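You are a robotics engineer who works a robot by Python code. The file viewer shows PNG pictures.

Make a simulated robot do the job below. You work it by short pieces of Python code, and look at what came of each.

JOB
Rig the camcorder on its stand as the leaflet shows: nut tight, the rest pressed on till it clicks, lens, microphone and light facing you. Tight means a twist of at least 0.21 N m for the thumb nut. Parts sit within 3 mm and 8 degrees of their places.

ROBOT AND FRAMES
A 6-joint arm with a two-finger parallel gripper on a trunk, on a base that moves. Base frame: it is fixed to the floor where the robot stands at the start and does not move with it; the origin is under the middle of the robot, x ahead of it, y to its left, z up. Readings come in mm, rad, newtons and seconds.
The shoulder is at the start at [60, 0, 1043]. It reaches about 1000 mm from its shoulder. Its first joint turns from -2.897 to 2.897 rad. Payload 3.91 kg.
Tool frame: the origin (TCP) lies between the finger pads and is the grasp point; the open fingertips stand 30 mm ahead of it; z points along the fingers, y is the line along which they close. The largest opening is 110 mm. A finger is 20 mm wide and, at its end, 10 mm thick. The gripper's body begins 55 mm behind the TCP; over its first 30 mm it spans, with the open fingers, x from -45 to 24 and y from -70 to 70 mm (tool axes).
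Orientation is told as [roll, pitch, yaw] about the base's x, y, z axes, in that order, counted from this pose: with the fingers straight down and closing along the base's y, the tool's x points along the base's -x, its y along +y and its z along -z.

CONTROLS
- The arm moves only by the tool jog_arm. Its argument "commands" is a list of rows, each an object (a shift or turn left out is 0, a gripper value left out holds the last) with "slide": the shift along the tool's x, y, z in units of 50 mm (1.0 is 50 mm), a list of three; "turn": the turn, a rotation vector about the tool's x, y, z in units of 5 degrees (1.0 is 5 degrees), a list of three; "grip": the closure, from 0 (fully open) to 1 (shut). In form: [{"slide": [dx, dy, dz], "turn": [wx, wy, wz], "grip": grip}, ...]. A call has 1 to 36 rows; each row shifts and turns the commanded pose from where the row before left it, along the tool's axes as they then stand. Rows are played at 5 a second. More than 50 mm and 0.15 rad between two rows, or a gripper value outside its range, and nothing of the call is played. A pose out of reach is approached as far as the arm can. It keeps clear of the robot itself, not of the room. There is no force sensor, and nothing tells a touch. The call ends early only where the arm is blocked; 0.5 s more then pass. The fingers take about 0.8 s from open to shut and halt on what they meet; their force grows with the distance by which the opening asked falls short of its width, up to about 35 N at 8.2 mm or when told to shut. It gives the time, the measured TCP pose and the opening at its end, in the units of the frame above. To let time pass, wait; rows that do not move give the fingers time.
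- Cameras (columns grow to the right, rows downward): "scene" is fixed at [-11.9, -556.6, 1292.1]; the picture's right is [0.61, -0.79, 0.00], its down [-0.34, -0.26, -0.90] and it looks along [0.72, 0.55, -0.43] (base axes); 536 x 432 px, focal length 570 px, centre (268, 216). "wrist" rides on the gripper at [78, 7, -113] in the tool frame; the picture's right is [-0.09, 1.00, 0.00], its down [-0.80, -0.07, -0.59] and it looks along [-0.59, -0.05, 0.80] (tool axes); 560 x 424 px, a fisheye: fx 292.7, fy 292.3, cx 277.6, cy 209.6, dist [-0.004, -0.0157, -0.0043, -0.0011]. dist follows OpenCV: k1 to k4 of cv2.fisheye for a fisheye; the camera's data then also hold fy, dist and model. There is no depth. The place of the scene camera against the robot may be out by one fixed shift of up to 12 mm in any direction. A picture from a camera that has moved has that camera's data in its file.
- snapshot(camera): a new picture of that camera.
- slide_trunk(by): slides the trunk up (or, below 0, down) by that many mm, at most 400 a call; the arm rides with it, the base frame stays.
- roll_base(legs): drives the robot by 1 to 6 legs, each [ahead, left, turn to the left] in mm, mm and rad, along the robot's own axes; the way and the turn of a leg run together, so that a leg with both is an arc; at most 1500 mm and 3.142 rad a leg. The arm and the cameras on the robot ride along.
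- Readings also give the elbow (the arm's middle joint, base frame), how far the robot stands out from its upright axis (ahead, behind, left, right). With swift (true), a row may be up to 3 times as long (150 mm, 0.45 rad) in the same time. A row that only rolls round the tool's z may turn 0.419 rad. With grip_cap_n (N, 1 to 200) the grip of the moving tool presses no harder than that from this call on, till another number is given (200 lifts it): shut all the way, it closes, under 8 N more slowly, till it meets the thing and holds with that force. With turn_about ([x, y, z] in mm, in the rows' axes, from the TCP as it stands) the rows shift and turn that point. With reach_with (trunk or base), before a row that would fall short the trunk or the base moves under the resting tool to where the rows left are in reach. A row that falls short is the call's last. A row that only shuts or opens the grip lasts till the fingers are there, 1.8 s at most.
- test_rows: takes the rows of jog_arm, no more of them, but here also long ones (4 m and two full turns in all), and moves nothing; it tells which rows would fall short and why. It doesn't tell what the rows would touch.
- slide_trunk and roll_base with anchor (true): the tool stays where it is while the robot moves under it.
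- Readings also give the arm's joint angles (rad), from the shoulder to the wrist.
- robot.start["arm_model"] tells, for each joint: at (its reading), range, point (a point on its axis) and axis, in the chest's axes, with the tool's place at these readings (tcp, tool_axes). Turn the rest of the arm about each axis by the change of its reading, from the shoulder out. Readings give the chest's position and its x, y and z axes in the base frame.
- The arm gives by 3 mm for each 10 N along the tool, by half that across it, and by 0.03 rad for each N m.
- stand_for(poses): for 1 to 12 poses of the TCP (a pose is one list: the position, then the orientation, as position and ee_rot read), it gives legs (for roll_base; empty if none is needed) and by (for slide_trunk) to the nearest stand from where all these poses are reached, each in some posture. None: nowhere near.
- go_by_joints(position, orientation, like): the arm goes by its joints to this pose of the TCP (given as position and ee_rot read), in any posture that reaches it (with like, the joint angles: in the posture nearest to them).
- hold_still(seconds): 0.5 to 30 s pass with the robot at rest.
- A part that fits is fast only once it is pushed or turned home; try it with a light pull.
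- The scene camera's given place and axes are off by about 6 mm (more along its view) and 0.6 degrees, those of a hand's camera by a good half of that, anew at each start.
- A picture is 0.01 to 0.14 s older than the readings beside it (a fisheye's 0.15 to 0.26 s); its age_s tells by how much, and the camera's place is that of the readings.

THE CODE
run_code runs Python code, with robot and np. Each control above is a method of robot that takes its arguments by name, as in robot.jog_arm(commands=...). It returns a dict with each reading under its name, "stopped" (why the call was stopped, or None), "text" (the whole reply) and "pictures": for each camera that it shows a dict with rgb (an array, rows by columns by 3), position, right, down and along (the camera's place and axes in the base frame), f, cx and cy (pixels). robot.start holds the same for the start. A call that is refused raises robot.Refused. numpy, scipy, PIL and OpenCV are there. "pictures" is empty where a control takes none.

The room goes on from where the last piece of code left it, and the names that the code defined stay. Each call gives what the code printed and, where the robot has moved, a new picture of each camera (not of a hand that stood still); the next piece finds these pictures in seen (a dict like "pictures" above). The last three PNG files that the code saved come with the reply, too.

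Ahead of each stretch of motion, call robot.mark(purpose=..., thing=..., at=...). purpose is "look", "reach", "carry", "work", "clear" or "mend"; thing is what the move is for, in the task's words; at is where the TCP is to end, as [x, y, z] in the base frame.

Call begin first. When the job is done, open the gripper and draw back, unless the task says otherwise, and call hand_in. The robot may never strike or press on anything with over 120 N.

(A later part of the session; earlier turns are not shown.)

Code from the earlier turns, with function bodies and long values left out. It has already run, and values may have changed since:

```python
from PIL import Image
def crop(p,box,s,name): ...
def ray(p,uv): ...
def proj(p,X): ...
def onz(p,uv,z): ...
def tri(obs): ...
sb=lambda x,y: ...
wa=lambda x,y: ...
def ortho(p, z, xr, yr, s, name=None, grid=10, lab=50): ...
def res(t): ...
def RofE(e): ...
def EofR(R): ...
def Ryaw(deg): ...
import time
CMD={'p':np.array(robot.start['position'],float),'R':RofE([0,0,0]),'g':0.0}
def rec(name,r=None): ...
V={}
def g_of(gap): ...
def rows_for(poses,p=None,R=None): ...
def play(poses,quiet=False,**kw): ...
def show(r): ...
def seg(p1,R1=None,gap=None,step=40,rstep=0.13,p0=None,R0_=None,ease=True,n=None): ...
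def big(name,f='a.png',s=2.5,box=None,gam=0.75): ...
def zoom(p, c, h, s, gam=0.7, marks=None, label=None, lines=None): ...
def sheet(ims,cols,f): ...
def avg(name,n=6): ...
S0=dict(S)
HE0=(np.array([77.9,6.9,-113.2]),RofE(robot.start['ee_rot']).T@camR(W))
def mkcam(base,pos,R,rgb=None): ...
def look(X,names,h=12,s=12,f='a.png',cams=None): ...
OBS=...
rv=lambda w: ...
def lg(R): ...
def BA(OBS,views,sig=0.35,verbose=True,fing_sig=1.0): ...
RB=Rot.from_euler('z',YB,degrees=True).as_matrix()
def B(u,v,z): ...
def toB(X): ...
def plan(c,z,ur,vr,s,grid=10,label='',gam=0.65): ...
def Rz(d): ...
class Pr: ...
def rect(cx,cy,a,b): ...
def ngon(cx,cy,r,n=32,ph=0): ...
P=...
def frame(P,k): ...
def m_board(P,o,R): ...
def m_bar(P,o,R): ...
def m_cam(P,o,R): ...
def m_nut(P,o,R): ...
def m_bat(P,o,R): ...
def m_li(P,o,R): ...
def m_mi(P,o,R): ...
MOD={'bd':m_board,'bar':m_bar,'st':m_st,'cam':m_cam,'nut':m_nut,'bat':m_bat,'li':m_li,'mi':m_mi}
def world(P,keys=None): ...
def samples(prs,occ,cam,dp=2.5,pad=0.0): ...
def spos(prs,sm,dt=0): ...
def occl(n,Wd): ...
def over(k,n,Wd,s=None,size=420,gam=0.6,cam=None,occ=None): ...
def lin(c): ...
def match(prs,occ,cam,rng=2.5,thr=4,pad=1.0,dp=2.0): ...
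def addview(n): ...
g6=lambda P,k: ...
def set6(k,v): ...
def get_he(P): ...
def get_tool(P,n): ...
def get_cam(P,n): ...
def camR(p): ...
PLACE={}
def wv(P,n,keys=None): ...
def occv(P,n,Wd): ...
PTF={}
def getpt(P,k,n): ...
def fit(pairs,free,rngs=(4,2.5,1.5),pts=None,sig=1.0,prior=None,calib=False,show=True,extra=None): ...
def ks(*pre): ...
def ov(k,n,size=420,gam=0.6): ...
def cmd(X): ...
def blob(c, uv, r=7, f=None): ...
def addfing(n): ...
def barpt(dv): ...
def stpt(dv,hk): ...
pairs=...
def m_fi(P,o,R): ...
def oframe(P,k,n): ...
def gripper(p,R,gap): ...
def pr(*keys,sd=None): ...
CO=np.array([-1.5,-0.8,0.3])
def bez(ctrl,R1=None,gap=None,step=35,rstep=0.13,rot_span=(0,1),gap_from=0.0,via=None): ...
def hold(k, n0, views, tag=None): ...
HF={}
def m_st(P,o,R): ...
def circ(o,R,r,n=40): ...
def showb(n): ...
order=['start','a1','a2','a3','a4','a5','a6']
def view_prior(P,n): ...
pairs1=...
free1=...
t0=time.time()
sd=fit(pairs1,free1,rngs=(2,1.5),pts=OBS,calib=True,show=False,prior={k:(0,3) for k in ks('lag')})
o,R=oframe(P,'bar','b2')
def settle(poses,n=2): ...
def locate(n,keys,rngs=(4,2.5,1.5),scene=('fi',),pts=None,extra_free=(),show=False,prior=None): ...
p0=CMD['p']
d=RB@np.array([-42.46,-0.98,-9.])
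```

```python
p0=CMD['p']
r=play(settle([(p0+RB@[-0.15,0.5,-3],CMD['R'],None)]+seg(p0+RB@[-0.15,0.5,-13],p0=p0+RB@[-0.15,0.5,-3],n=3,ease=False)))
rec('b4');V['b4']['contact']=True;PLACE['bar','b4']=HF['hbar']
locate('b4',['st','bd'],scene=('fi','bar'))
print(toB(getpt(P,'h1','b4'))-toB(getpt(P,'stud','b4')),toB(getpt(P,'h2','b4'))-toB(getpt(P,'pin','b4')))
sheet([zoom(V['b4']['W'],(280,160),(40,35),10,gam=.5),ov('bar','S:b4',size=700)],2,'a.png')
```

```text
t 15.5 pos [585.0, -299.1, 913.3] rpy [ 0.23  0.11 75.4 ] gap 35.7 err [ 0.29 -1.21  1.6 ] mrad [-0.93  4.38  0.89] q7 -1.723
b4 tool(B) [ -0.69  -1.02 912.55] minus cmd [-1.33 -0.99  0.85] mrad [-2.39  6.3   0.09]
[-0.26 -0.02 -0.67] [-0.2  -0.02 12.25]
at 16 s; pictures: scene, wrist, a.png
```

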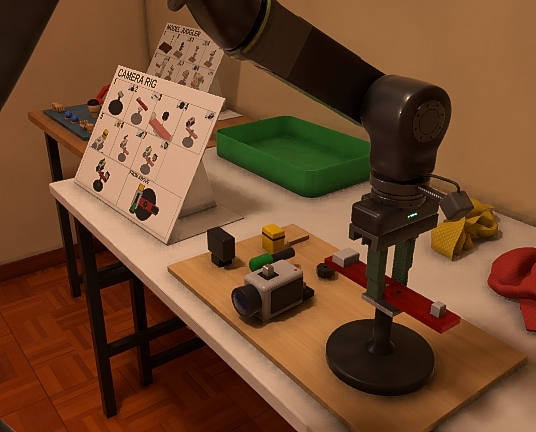

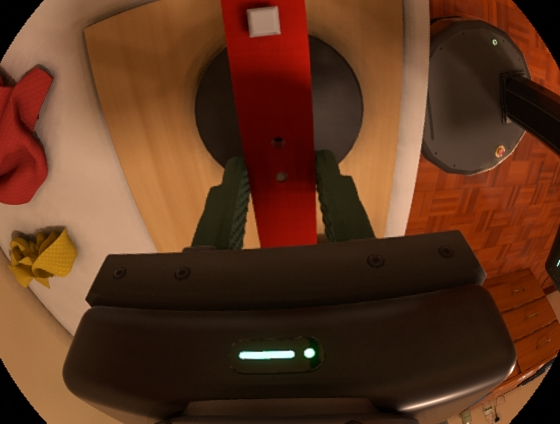

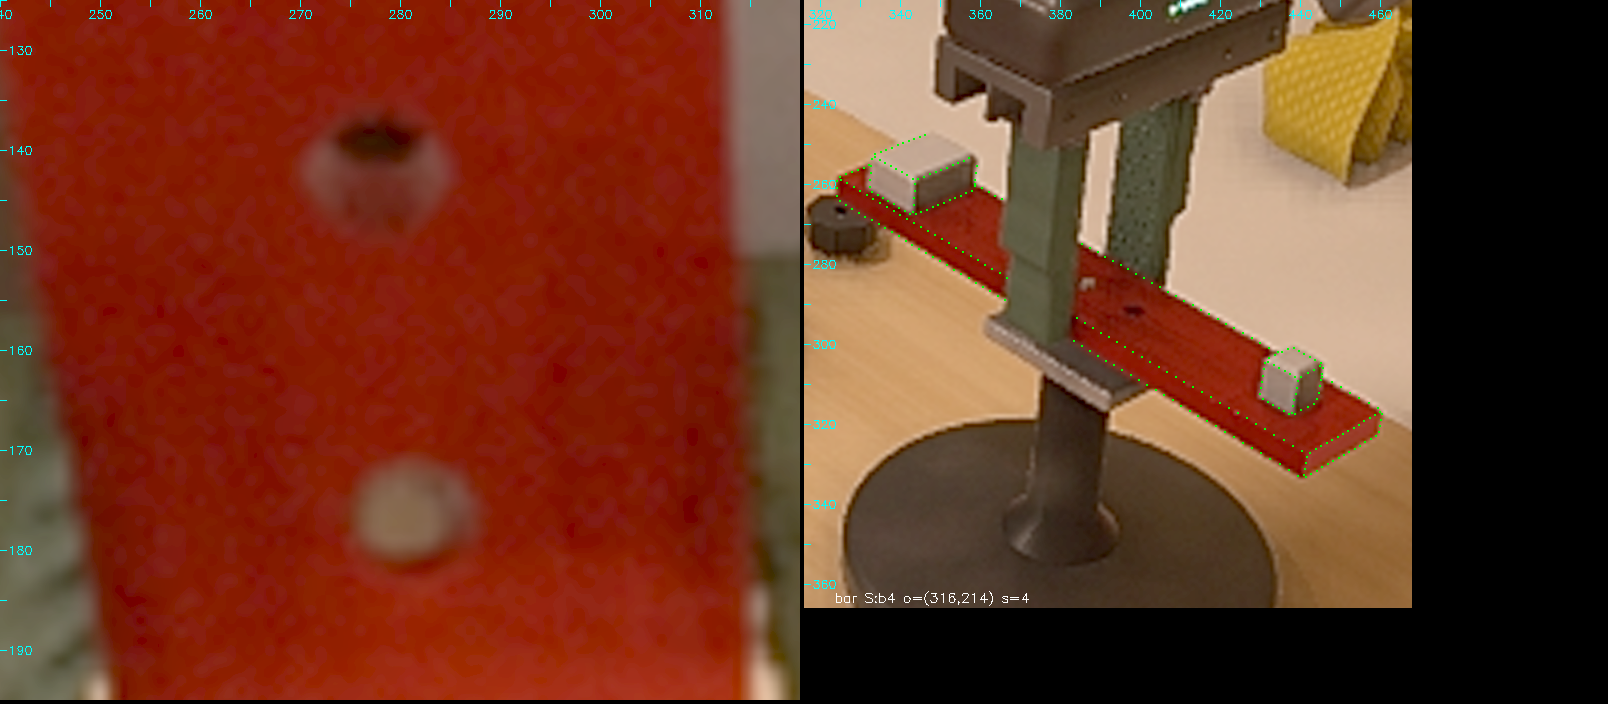

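```python
p0=CMD['p']
r=play(settle(seg(p0+RB@[0.1,0,-17],n=4,ease=False)))
rec('b5');V['b5']['contact']=True;PLACE['bar','b5']=HF['hbar']
locate('b5',['st','bd'],scene=('fi',))
print(toB(getpt(P,'h1','b5'))-toB(getpt(P,'stud','b5')),toB(getpt(P,'h2','b5'))-toB(getpt(P,'pin','b5')))
sheet([zoom(V['b5']['W'],(280,160),(40,35),10,gam=.5),ov('bar','S:b5',size=700),ov('bar','b5',size=700),ov('st','S:b5',size=700)],2,'a.png')
```

```text
t 16.8 pos [584.0, -298.5, 902.2] rpy [ 0.23  0.11 75.4 ] gap 35.7 err [-0.81 -0.59  7.5 ] mrad [-0.93  4.38  0.89] q7 -1.723
b5 tool(B) [ -0.6   -1.19 901.84] minus cmd [-1.34 -1.17  7.14] mrad [-3.51  4.18 -0.1 ]
[ -0.12  -0.22 -11.39] [-0.07 -0.22  1.56]
at 17 s; pictures: scene, wrist, a.png
```

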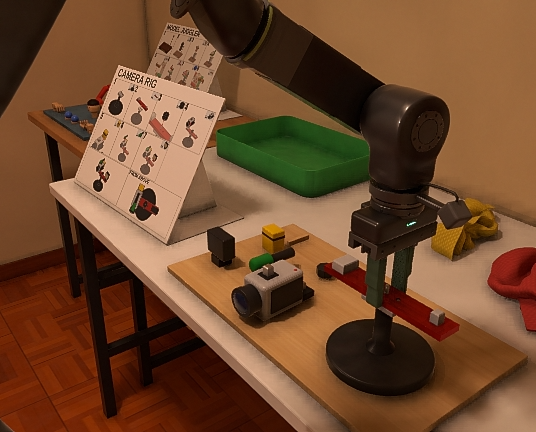

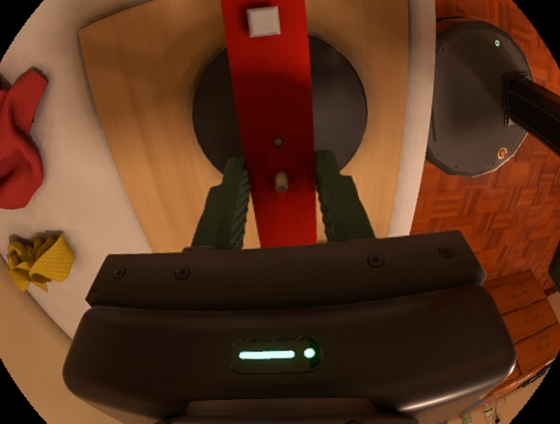

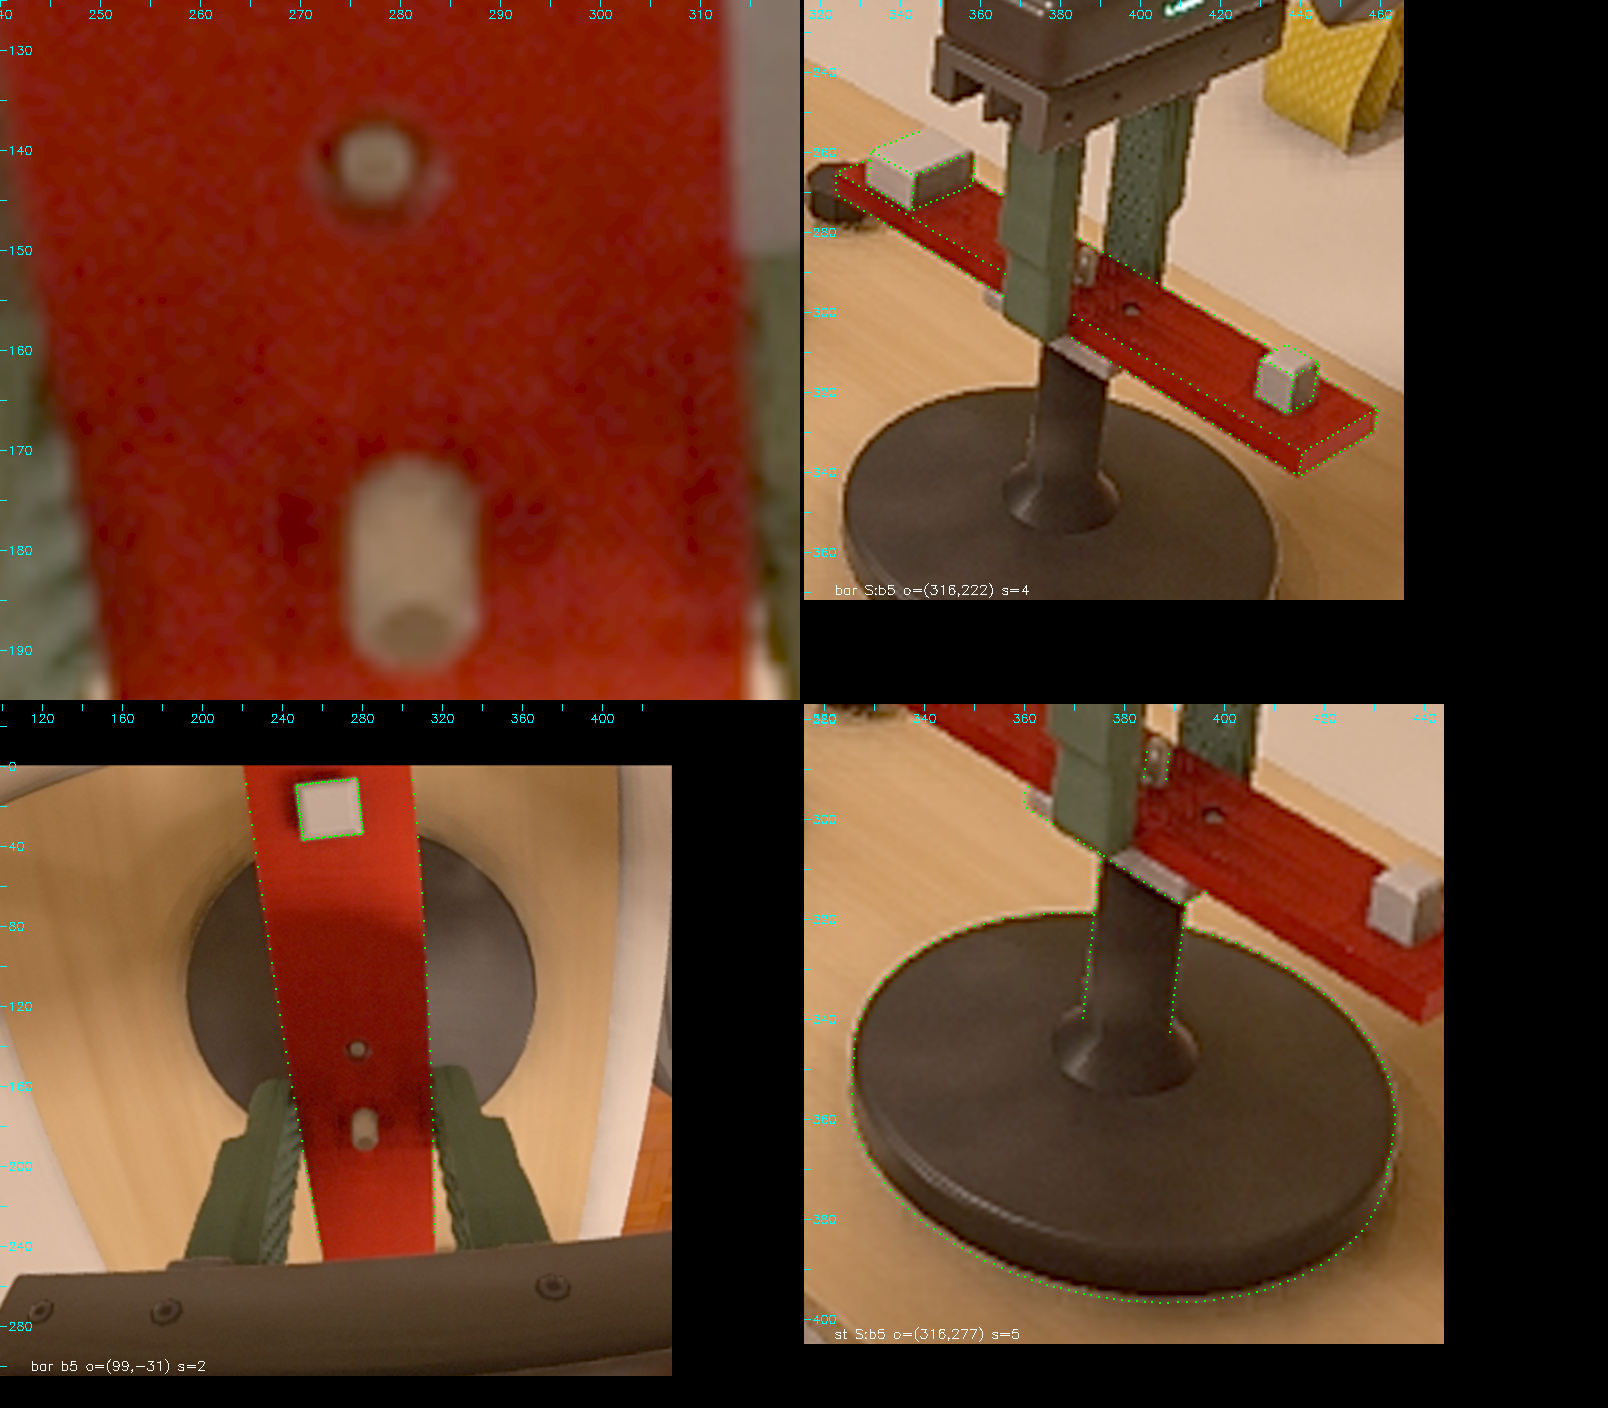

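```python
ims=[]
for n in ('a5','a4','S:b2','b1'):
    c=get_cam(P,n);o=B(P['st_u'],P['st_v'],0)
    for z in (869.1,871.7):
        L=[proj(c,circ(o+[0,0,z],RB,3)),proj(c,circ(o+RB@[0,-20,z],RB,3))]
        q=rect(0,0,36,56);q=np.r_[q,q[:1]];q=np.concatenate([np.linspace(q[i],q[i+1],10) for i in range(4)])
        L.append(proj(c,np.c_[q,np.full(len(q),z)]@RB.T+o))
        h=62 if n=='a5' else 46 if n!='S:b2' else 27
        ims.append(zoom(c,proj(c,o+[0,0,870])-([15,10] if n=='a5' else [0,0]),(int(h*.6) if n!='S:b2' else h,h),{'a5':6,'a4':8,'S:b2':8,'b1':8}[n],lines=L,label=f'{n} {z}'))
sheet(ims,4,'a.png')
```

```text
at 17 s; pictures: a.png
```

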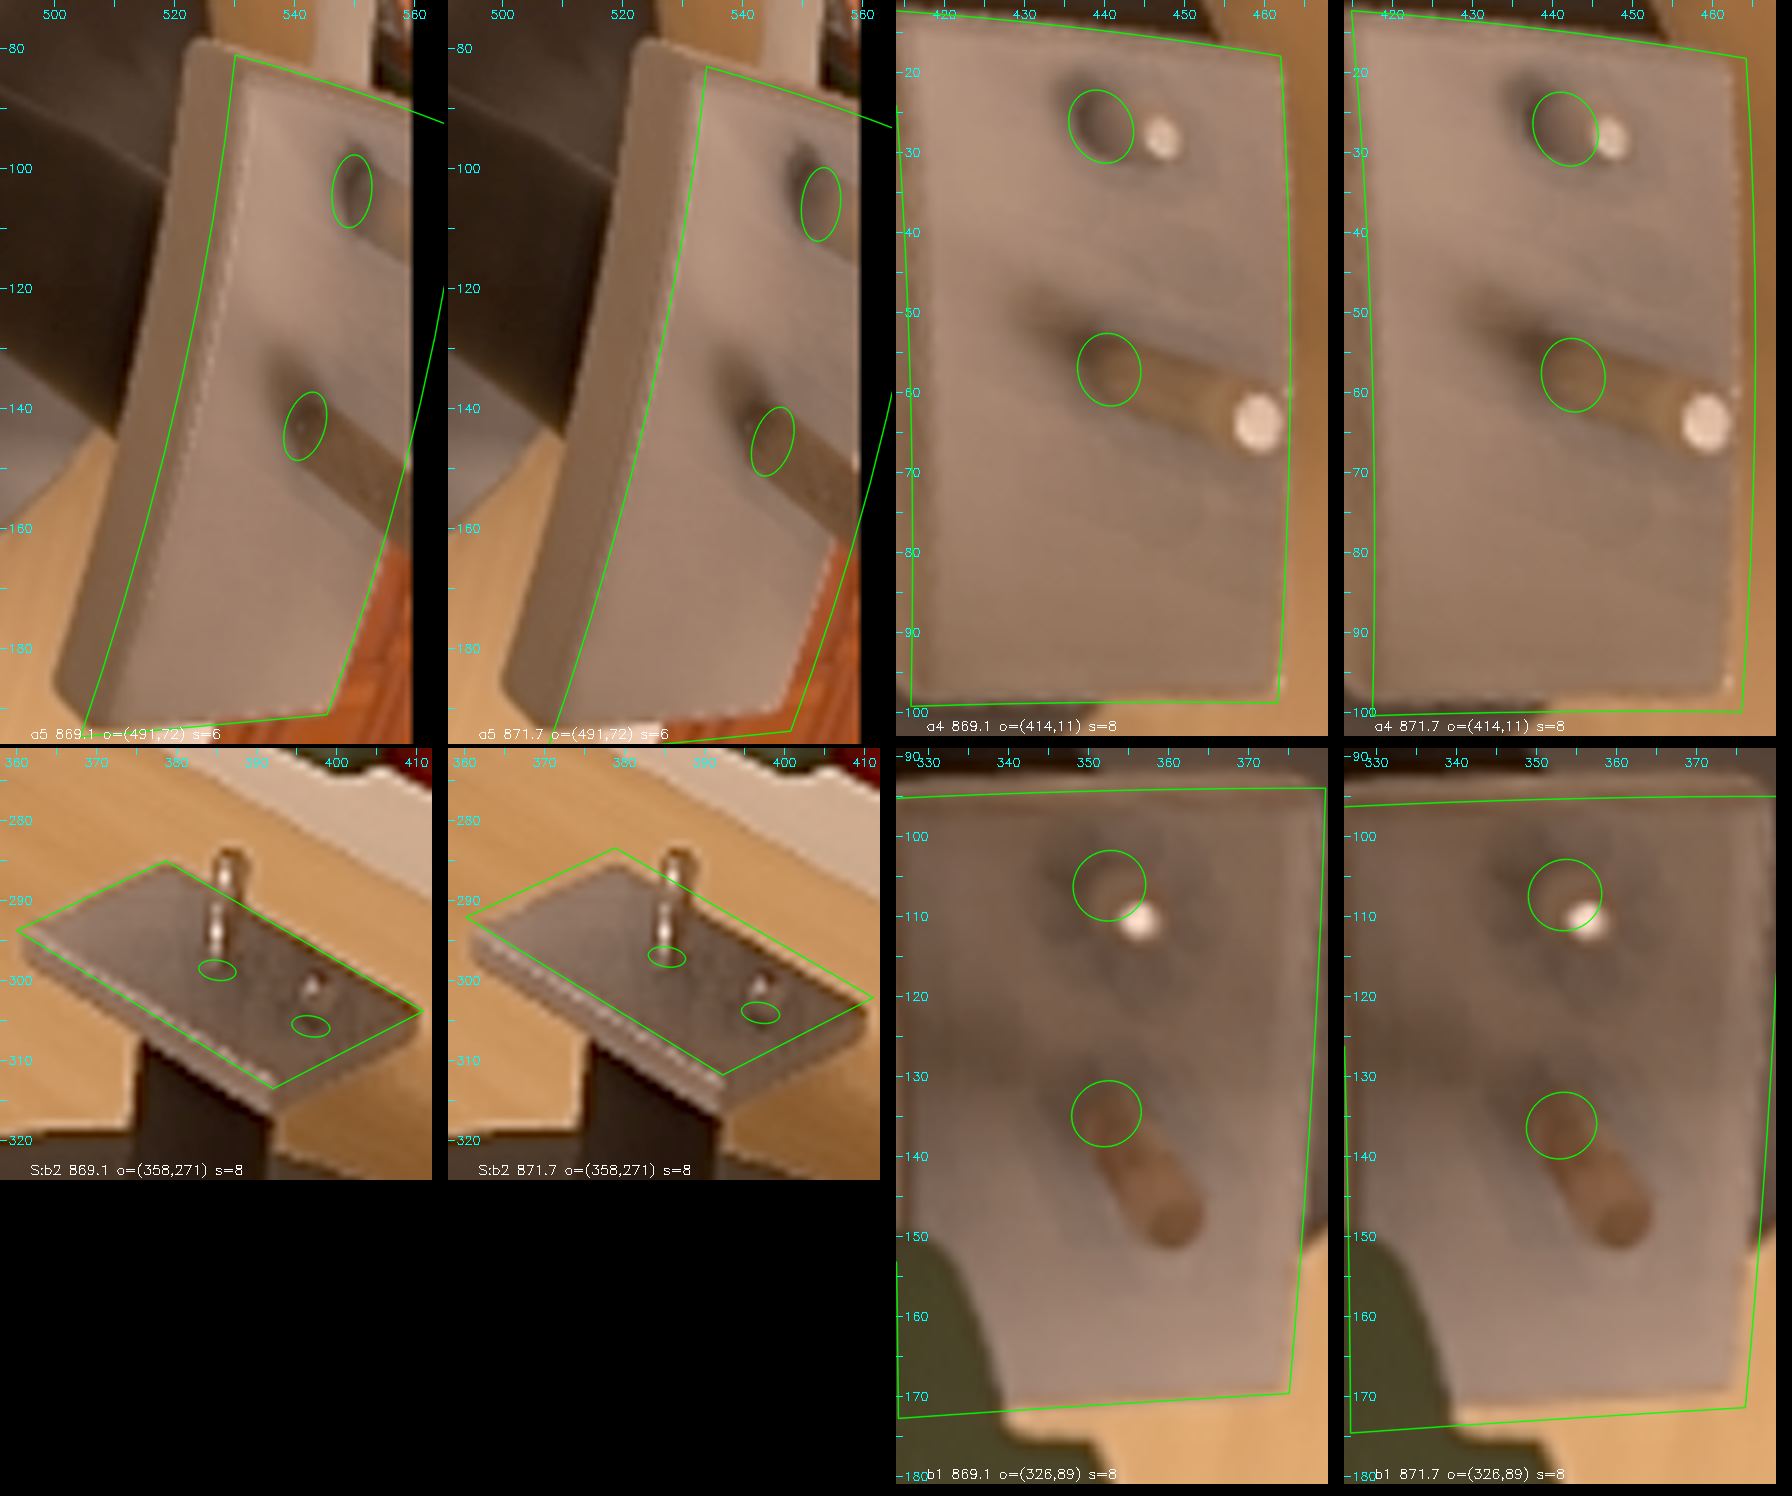

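```python
# the bar now sits on the stand
P.update(sb_u=-0.65,sb_v=-0.85,sb_yaw=-0.1,sb_z=879.9)
DEF={'bar':lambda P,n:frame(P,'sb')}
def newview(n,contact=False,held=None,nav=6):
    rec(n);avg(n,nav);addview(n);V[n]['contact']=contact
    for k,f in DEF.items(): PLACE[k,n]=f
    for k,t in (held or {}).items(): PLACE[k,n]=HF[t]
def hull_pts(gap):
    L=[]
    def box(x0,x1,y0,y1,z0,z1,d=8):
        g=np.stack(np.meshgrid(*[np.linspace(a,b,max(2,int(abs(b-a)/d)+2)) for a,b in ((x0,x1),(y0,y1),(z0,z1))]),-1).reshape(-1,3);L.append(g)
    box(-45,24,-70,70,-85,-55,12);box(55,105,-20,35,-140,-90,15)
    for s in (-1,1): box(-10,10,s*gap/2,s*(gap/2+10),9,30,5);box(-10,10,s*gap/2,s*(gap/2+16),-55,9)
    return np.concatenate(L)
def nowworld(skip=()):
    return {k:MOD[k](P,*(DEF[k](P,None) if k in DEF else frame(P,k))) for k in MOD if k not in skip and k!='fi'}
def clear(poses,gap=None,skip=(),carry=None):
    Wd=nowworld(skip);out={};g=gap if gap is not None else (1-CMD['g'])*110
    seq=[(CMD['p'],CMD['R'],None)]+list(poses)
    for i in range(1,len(seq)):
        if seq[i][2] is not None and gap is None: g=(1-seq[i][2])*110
        H=hull_pts(g) if carry is None else np.r_[hull_pts(g),carry]
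        for t in (0.33,0.66,1):
            p=seq[i-1][0]*(1-t)+seq[i][0]*t+CO;R=rv(lg(seq[i][1]@seq[i-1][1].T)*t)@seq[i-1][1];X=H@R.T+p
            for k in Wd:
                for q in Wd[k]:
                    N,D=q.faces();d=(X@N.T-D).max(1).min()
                    if k not in out or d<out[k][0]: out[k]=(round(float(d),1),i)
    print('clearance',out)
CO=RB@np.array([-1.25,-0.9,0.6])
robot.mark(purpose='clear',thing='red bar',at=B(0,0,940).tolist())
p0=CMD['p']+[0,0,6]
r=play([(p0,CMD['R'],None),(p0,CMD['R'],g_of(50))],quiet=True);show(r)
print(r['finger_gap'])
NUT=B(87.1,205.2,0)
path=bez([p0+[0,0,75],cmd(B(75,150,975)),cmd(B(87.1,205.2,950)),cmd(B(87.1,205.2,862))],R1=Ryaw(133.3),step=42,rot_span=(0.22,0.9))
clear(path,gap=50);print(len(path),[toB(q[0]).round().tolist() for q in path])
```

```text
t 17.7 pos [584.5, -298.5, 902.1] rpy [ 0.23  0.11 75.4 ] gap 49.6 err [-0.31 -0.59  1.4 ] mrad [-0.93  4.38  0.89] q7 -1.723
49.6
clearance {'bd': (62.2, 14), 'bar': (6.3, 1), 'st': (6.6, 1), 'cam': (39.2, 14), 'nut': (42.3, 14), 'bat': (67.7, 14), 'li': (87.3, 14), 'mi': (34.3, 14)}
14 [[1.0, 1.0, 911.0], [4.0, 7.0, 925.0], [11.0, 21.0, 939.0], [20.0, 40.0, 949.0], [31.0, 63.0, 956.0], [42.0, 89.0, 959.0], [54.0, 115.0, 958.0], [65.0, 141.0, 952.0], [75.0, 166.0, 942.0], [82.0, 185.0, 926.0], [86.0, 198.0, 907.0], [88.0, 204.0, 888.0], [88.0, 206.0, 872.0], [88.0, 206.0, 861.0]]
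at 18 s; pictures: scene, wrist
```

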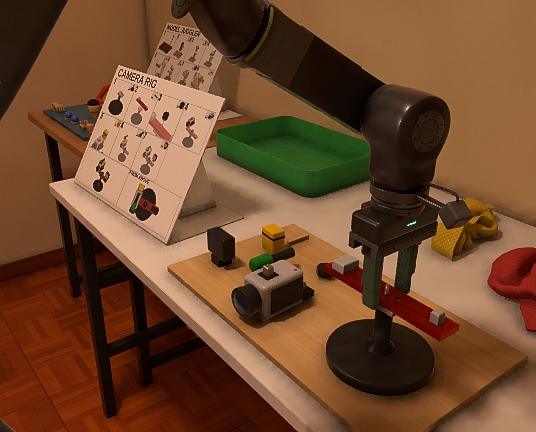

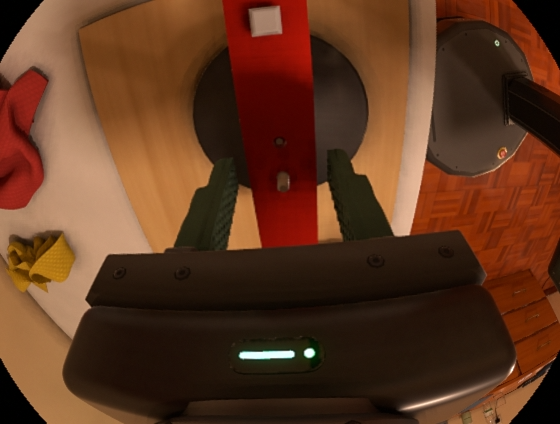

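```python
robot.mark(purpose='reach',thing='thumb nut',at=B(87.1,205.2,804).tolist())
r=play(settle(path))
newview('n1')
locate('n1',['bd','cam','li','mi','nut'],scene=('fi',))
big('n1',box=(0,0,560,280),gam=0.6)
sheet([ov('nut','n1',size=600,gam=0.45),zoom(V['n1']['W'],proj(get_cam(P,'n1'),B(87,205,782)),30,10,gam=0.45),ov('cam','n1',size=600),ov('mi','n1',size=600)],2,'b.png')
```

```text
t 21.0 pos [720.4, -121.0, 862.4] rpy [ -0.11  -0.17 133.33] gap 49.6 err [-1.46 -0.23  1.  ] mrad [3.55 0.6  0.47] q7 -2.412
n1 tool(B) [ 87.15 205.84 862.02] minus cmd [-1.2  -0.26  0.62] mrad [1.49 2.42 0.63]
at 21 s; pictures: scene, wrist, a.png, b.png
```

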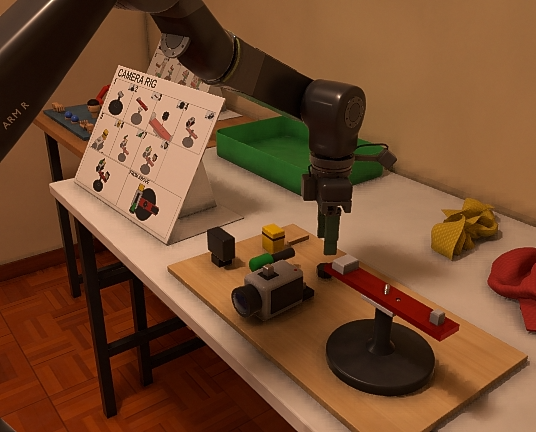

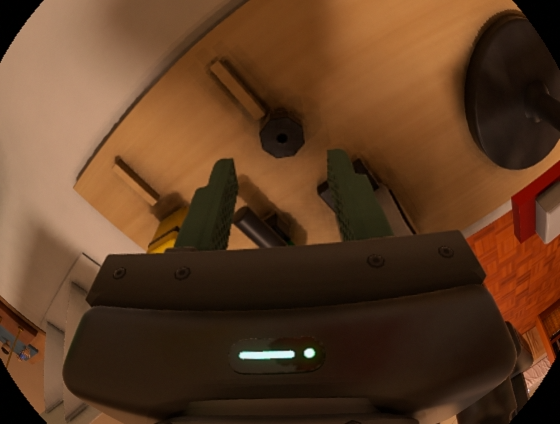

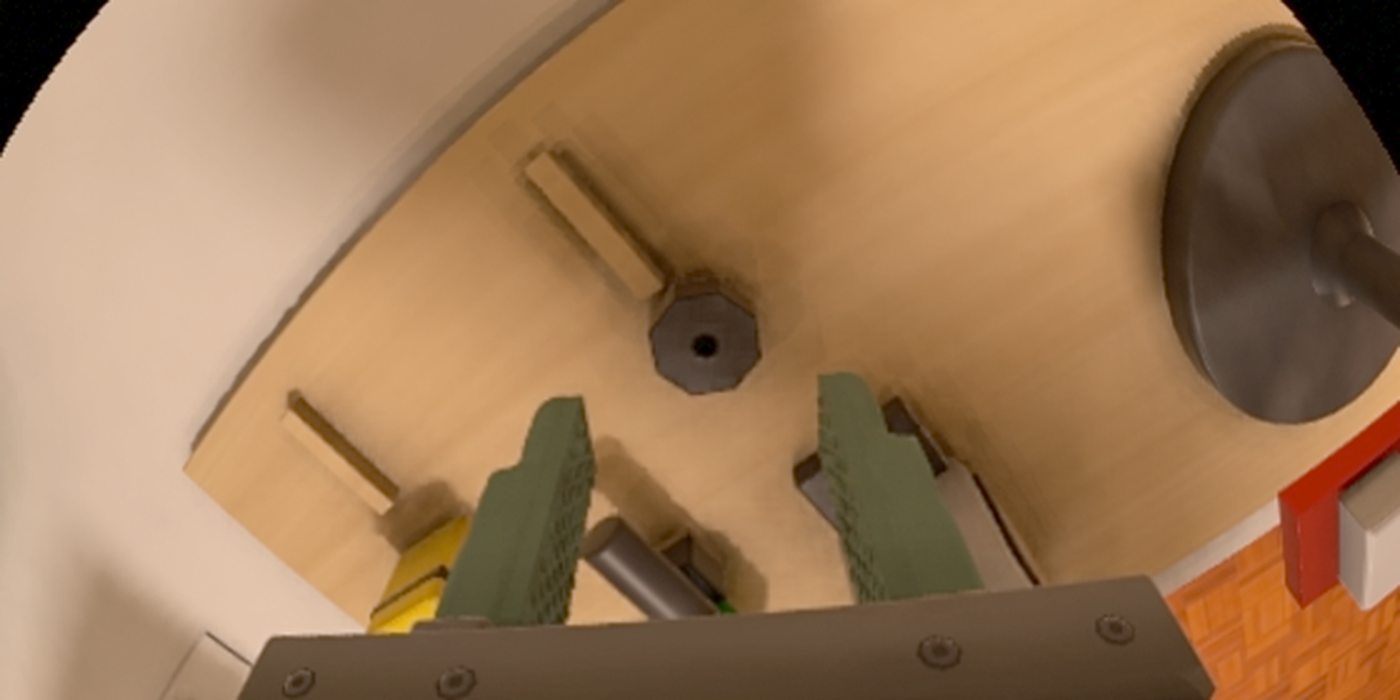

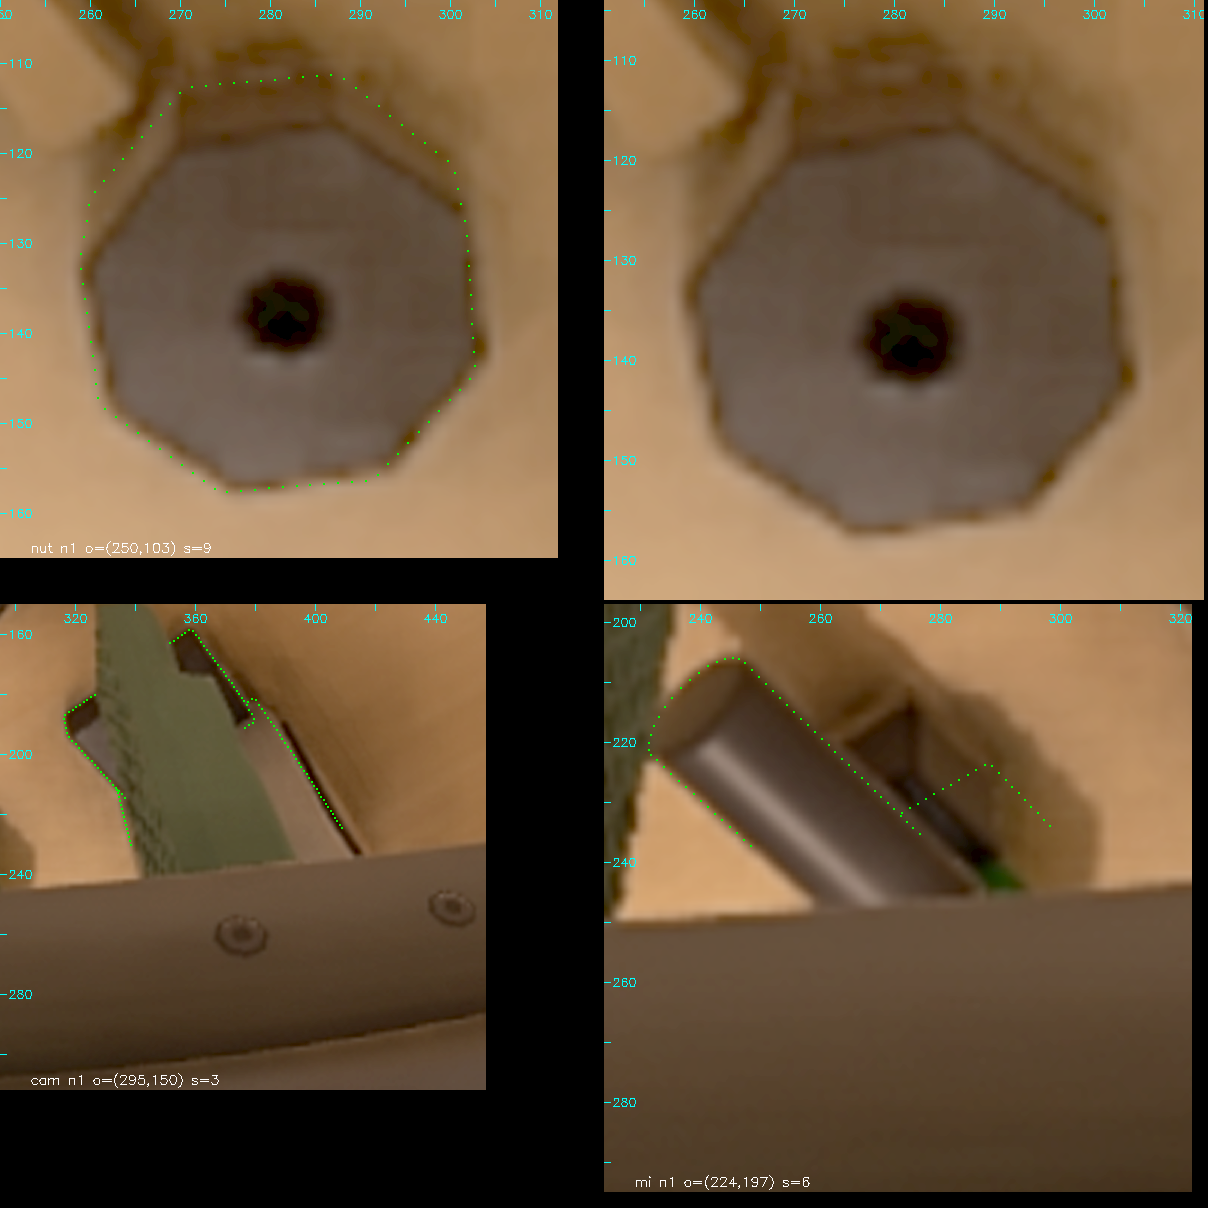

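```python
def m_nut(P,o,R): return [Pr(ngon(0,0,P['nut_r'],8,22.5),-P['nut_h'],0,o,R,skip=('bot','side'))]
MOD['nut']=m_nut
OBS['nut']['n1']=(281.5,137.9)
PTF['nut']=lambda P,n:oframe(P,'nut',n)[0]
sd=fit([('nut',n) for n in ('S','a2','a3','a4','n1')],['nut_u','nut_v','nut_z','nut_yaw','nut_r'],rngs=(2,1.5),pts={'nut':OBS['nut']})
c=S0=dict(S0)
cs=get_cam(P,'S:b2');o,R=frame(P,'nut')
oc=lambda z,r:np.c_[ngon(0,0,r,8,22.5),np.full(8,z)][list(range(8))+[0]]@R.T+o
sheet([ov('nut','n1',size=500,gam=.5),zoom(cs,proj(cs,o+[0,0,-8]),16,16,gam=.5),zoom(cs,proj(cs,o+[0,0,-8]),16,16,gam=.5,lines=[proj(cs,oc(0,P['nut_r'])),proj(cs,oc(-14,P['nut_r'])),proj(cs,oc(-19.3,P['nut_r']))])],3,'a.png')
```

```text
nut_u=86.96(0.09) nut_v=204.92(0.09) nut_z=789.10(0.19) nut_yaw=17.08(1.23) nut_r=16.03(0.10)
at 21 s; pictures: a.png
```

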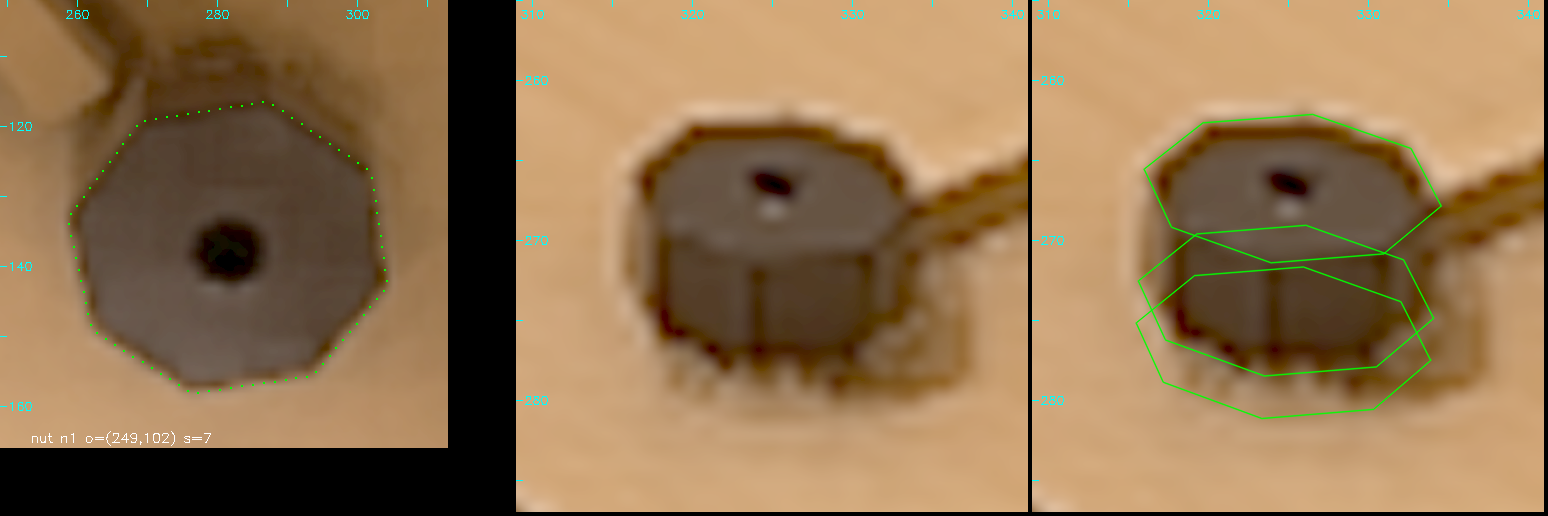

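```python
CO=RB@np.array([-1.2,-0.4,0.4])
path=seg(cmd(B(P['nut_u'],P['nut_v'],804.5)),Ryaw(137.2),step=22)
clear(path,gap=50)
r=play(path+[(path[-1][0],path[-1][1],None),(path[-1][0],path[-1][1],1.0)])
newview('n2')
locate('n2',['bd','st','cam'],scene=('fi',))
sheet([ov('nut','n2',size=600,gam=.5),ov('nut','S:n2',size=600,gam=.5)],2,'a.png')
```

```text
clearance {'bd': (4.7, 4), 'bar': (43.4, 4), 'st': (79.4, 4), 'cam': (27.0, 4), 'nut': (9.7, 3), 'bat': (44.3, 4), 'li': (80.2, 4), 'mi': (28.8, 4)}
t 23.3 pos [719.9, -121.6, 806.6] rpy [ -0.17   0.   136.99] gap 28.7 err [-1.58 -0.12  2.5 ] mrad [ 2.2  -2.04 -3.59] q7 -2.477
n2 tool(B) [ 86.75 204.81 805.54] minus cmd [-1.42 -0.51  1.44] mrad [ 2.42 -1.9  -4.43]
at 23 s; pictures: scene, wrist, a.png
```

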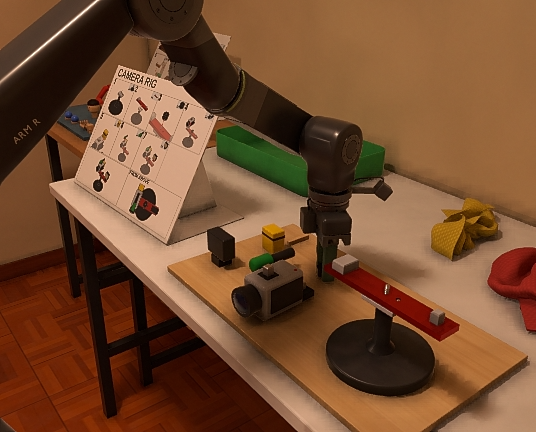

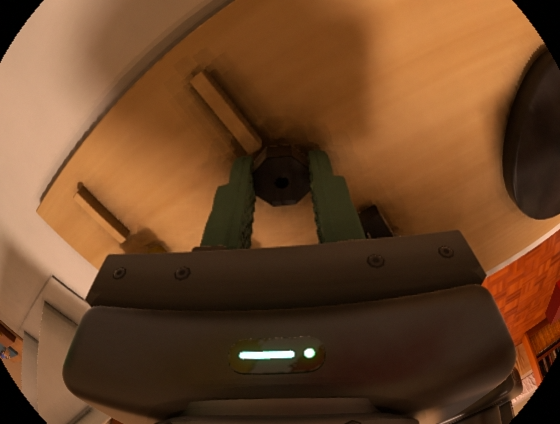

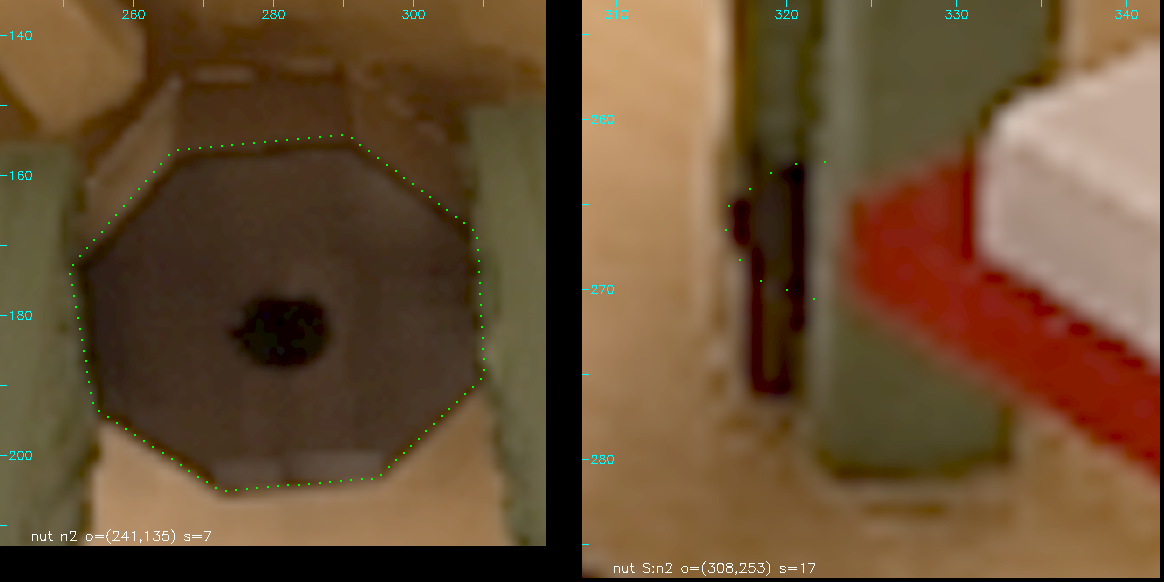

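```python
hold('nut','n2',[])
robot.mark(purpose='carry',thing='thumb nut',at=B(-0.6,-0.7,920).tolist())
CO=RB@np.array([-1.25,-0.9,0.7])
p0=CMD['p']
path=bez([p0+[0,0,130],cmd(B(60,120,985)),cmd(B(-0.6,-0.7,975)),cmd(B(-0.6,-0.7,936))],step=42)
nutpts=np.array([[x,y,36] for x in (-15,0,15) for y in (-15,0,15)])
clear(path,gap=29,skip=('nut',),carry=nutpts)
r=play(settle(path))
newview('n3',held={'nut':'hnut'})
big('n3',box=(130,0,430,270),s=4,gam=.55)
Image.fromarray(zoom(V['n3']['S'],(388,280),(45,40),11,gam=.5)).save('b.png')
```

```text
clearance {'bd': (4.1, 1), 'bar': (20.1, 11), 'st': (10.8, 11), 'cam': (32.4, 1), 'bat': (49.7, 1), 'li': (79.2, 2), 'mi': (28.0, 2)}
t 26.0 pos [584.9, -298.6, 936.8] rpy [  0.11   0.   136.94] gap 28.7 err [ 0.12 -0.93  1.5 ] mrad [-1.46  1.36 -4.59] q7 -2.8
at 26 s; pictures: scene, wrist, a.png, b.png
```

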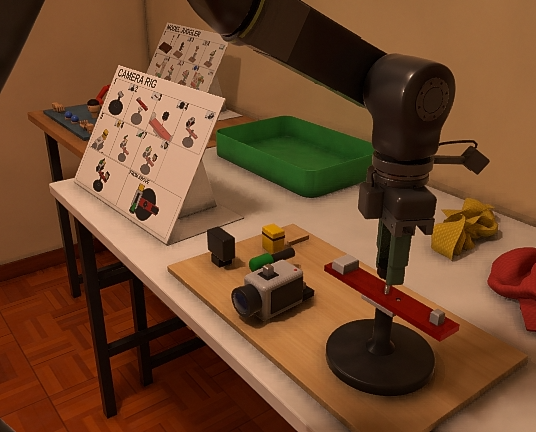

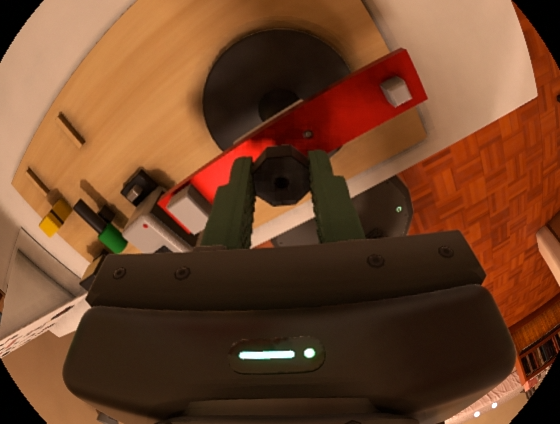

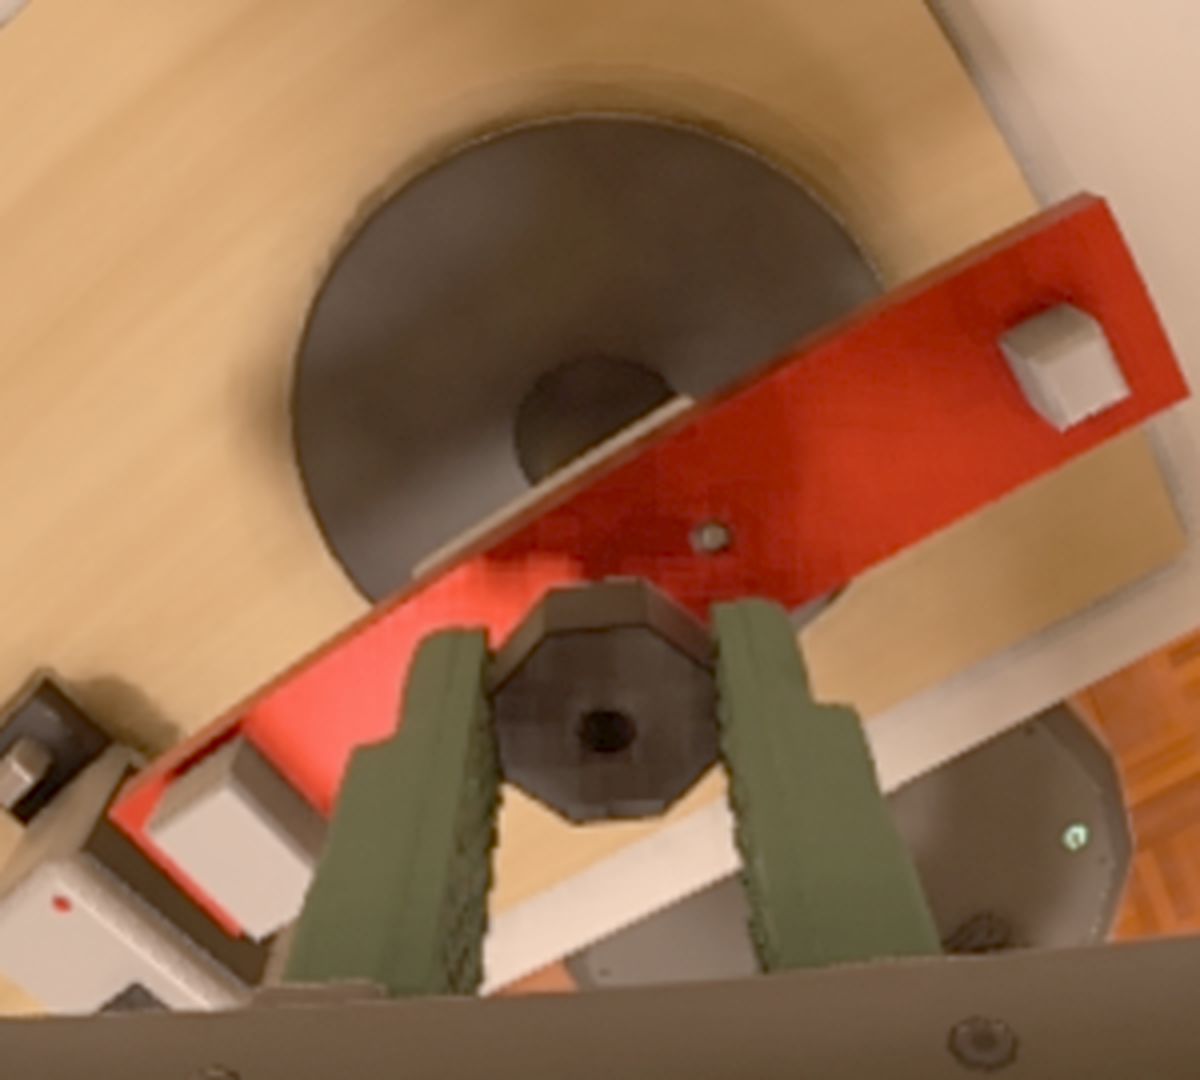

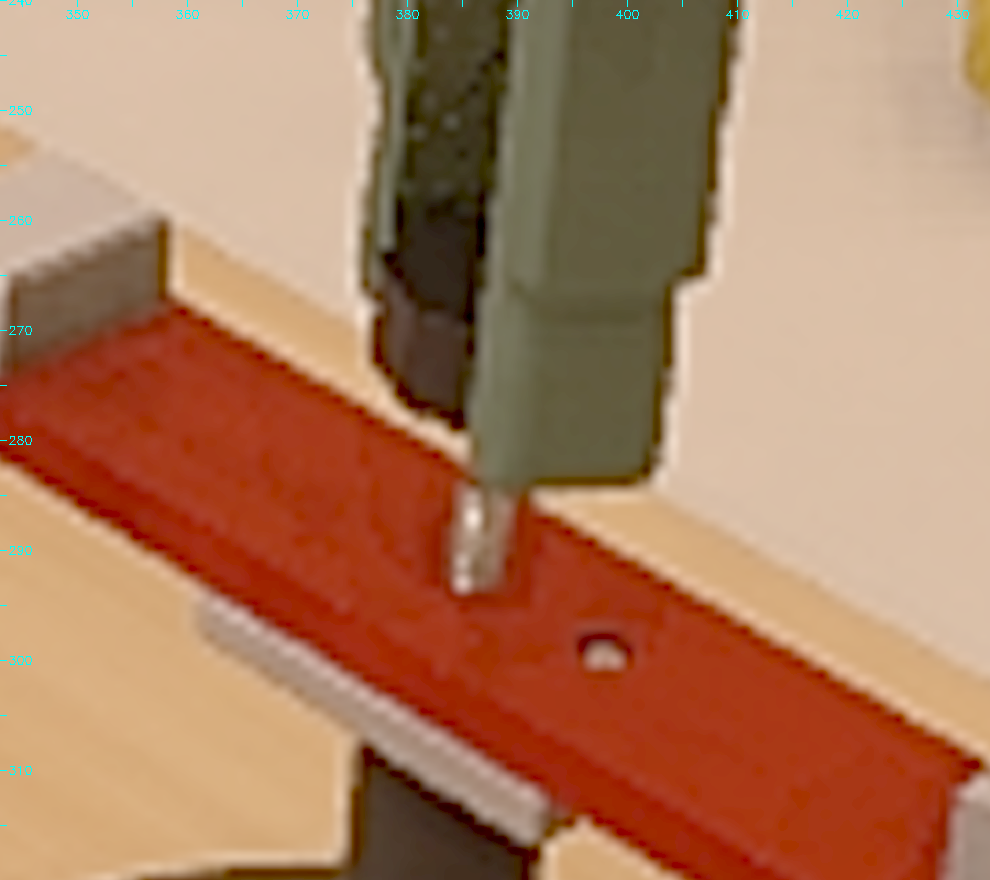

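```python
P['bar_t']=9.0
V['b5']['contact']=True
OBS['stud']['b5']=(281.2,187.7);OBS['pin']['b5']=(277.6,141.3);OBS['h1']['b5']=(281.1,176.1);OBS['h2']['b5']=(277.7,142.0)
for nm in ('b5',): PLACE['bar',nm]=DEF['bar']
c=get_cam(P,'n3')
sd=fit([(k,'n3') for k in ('bar','st','bd','nut','cam')]+[(k,'S:n3') for k in ('fi','bar')]+[('bar','b5'),('st','b5'),('bd','b5'),('bar','S:b5')],ks('vn3','vb5','sb')+['hnut_x','hnut_y','hnut_c'],pts={k:{'b5':OBS[k]['b5']} for k in ('stud','pin','h1','h2')})
c=get_cam(P,'n3');o,R=oframe(P,'nut','n3')
print(toB(o)-toB(getpt(P,'stud','n3')),g6(P,'hnut'),toB(get_tool(P,'n3')[0]))
sheet([zoom(c,(292,160),(45,45),10,gam=.45,lines=[proj(c,circ(o,R,3.3)),proj(c,circ(getpt(P,'pin','n3'),RB,1.8)),proj(c,circ(getpt(P,'h2','n3'),RB,3.5))]),ov('bar','n3',size=900,gam=.5)],2,'a.png')
```

```text
vb5_x=-0.74(0.09) vb5_y=-0.20(0.12) vb5_z=-0.30(0.20) vb5_a=-1.19(1.13) vb5_b=0.60(1.00) vb5_c=-1.07(1.02) sb_u=-0.65(0.08) sb_v=-0.83(0.11) sb_yaw=-0.05(0.07) sb_z=879.76(0.14) vn3_x=-0.53(0.14) vn3_y=-0.24(0.15) vn3_z=-0.21(0.20) vn3_a=0.93(0.81) vn3_b=0.48(1.01) vn3_c=1.54(0.86) hnut_x=-0.57(0.10) hnut_y=-0.13(0.13) hnut_c=-2.62(9.19)
[ 0.65  0.06 28.91] [-0.57 -0.13 16.43  0.    0.   -2.62] [  0.55  -1.04 936.59]
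at 26 s; pictures: a.png
```

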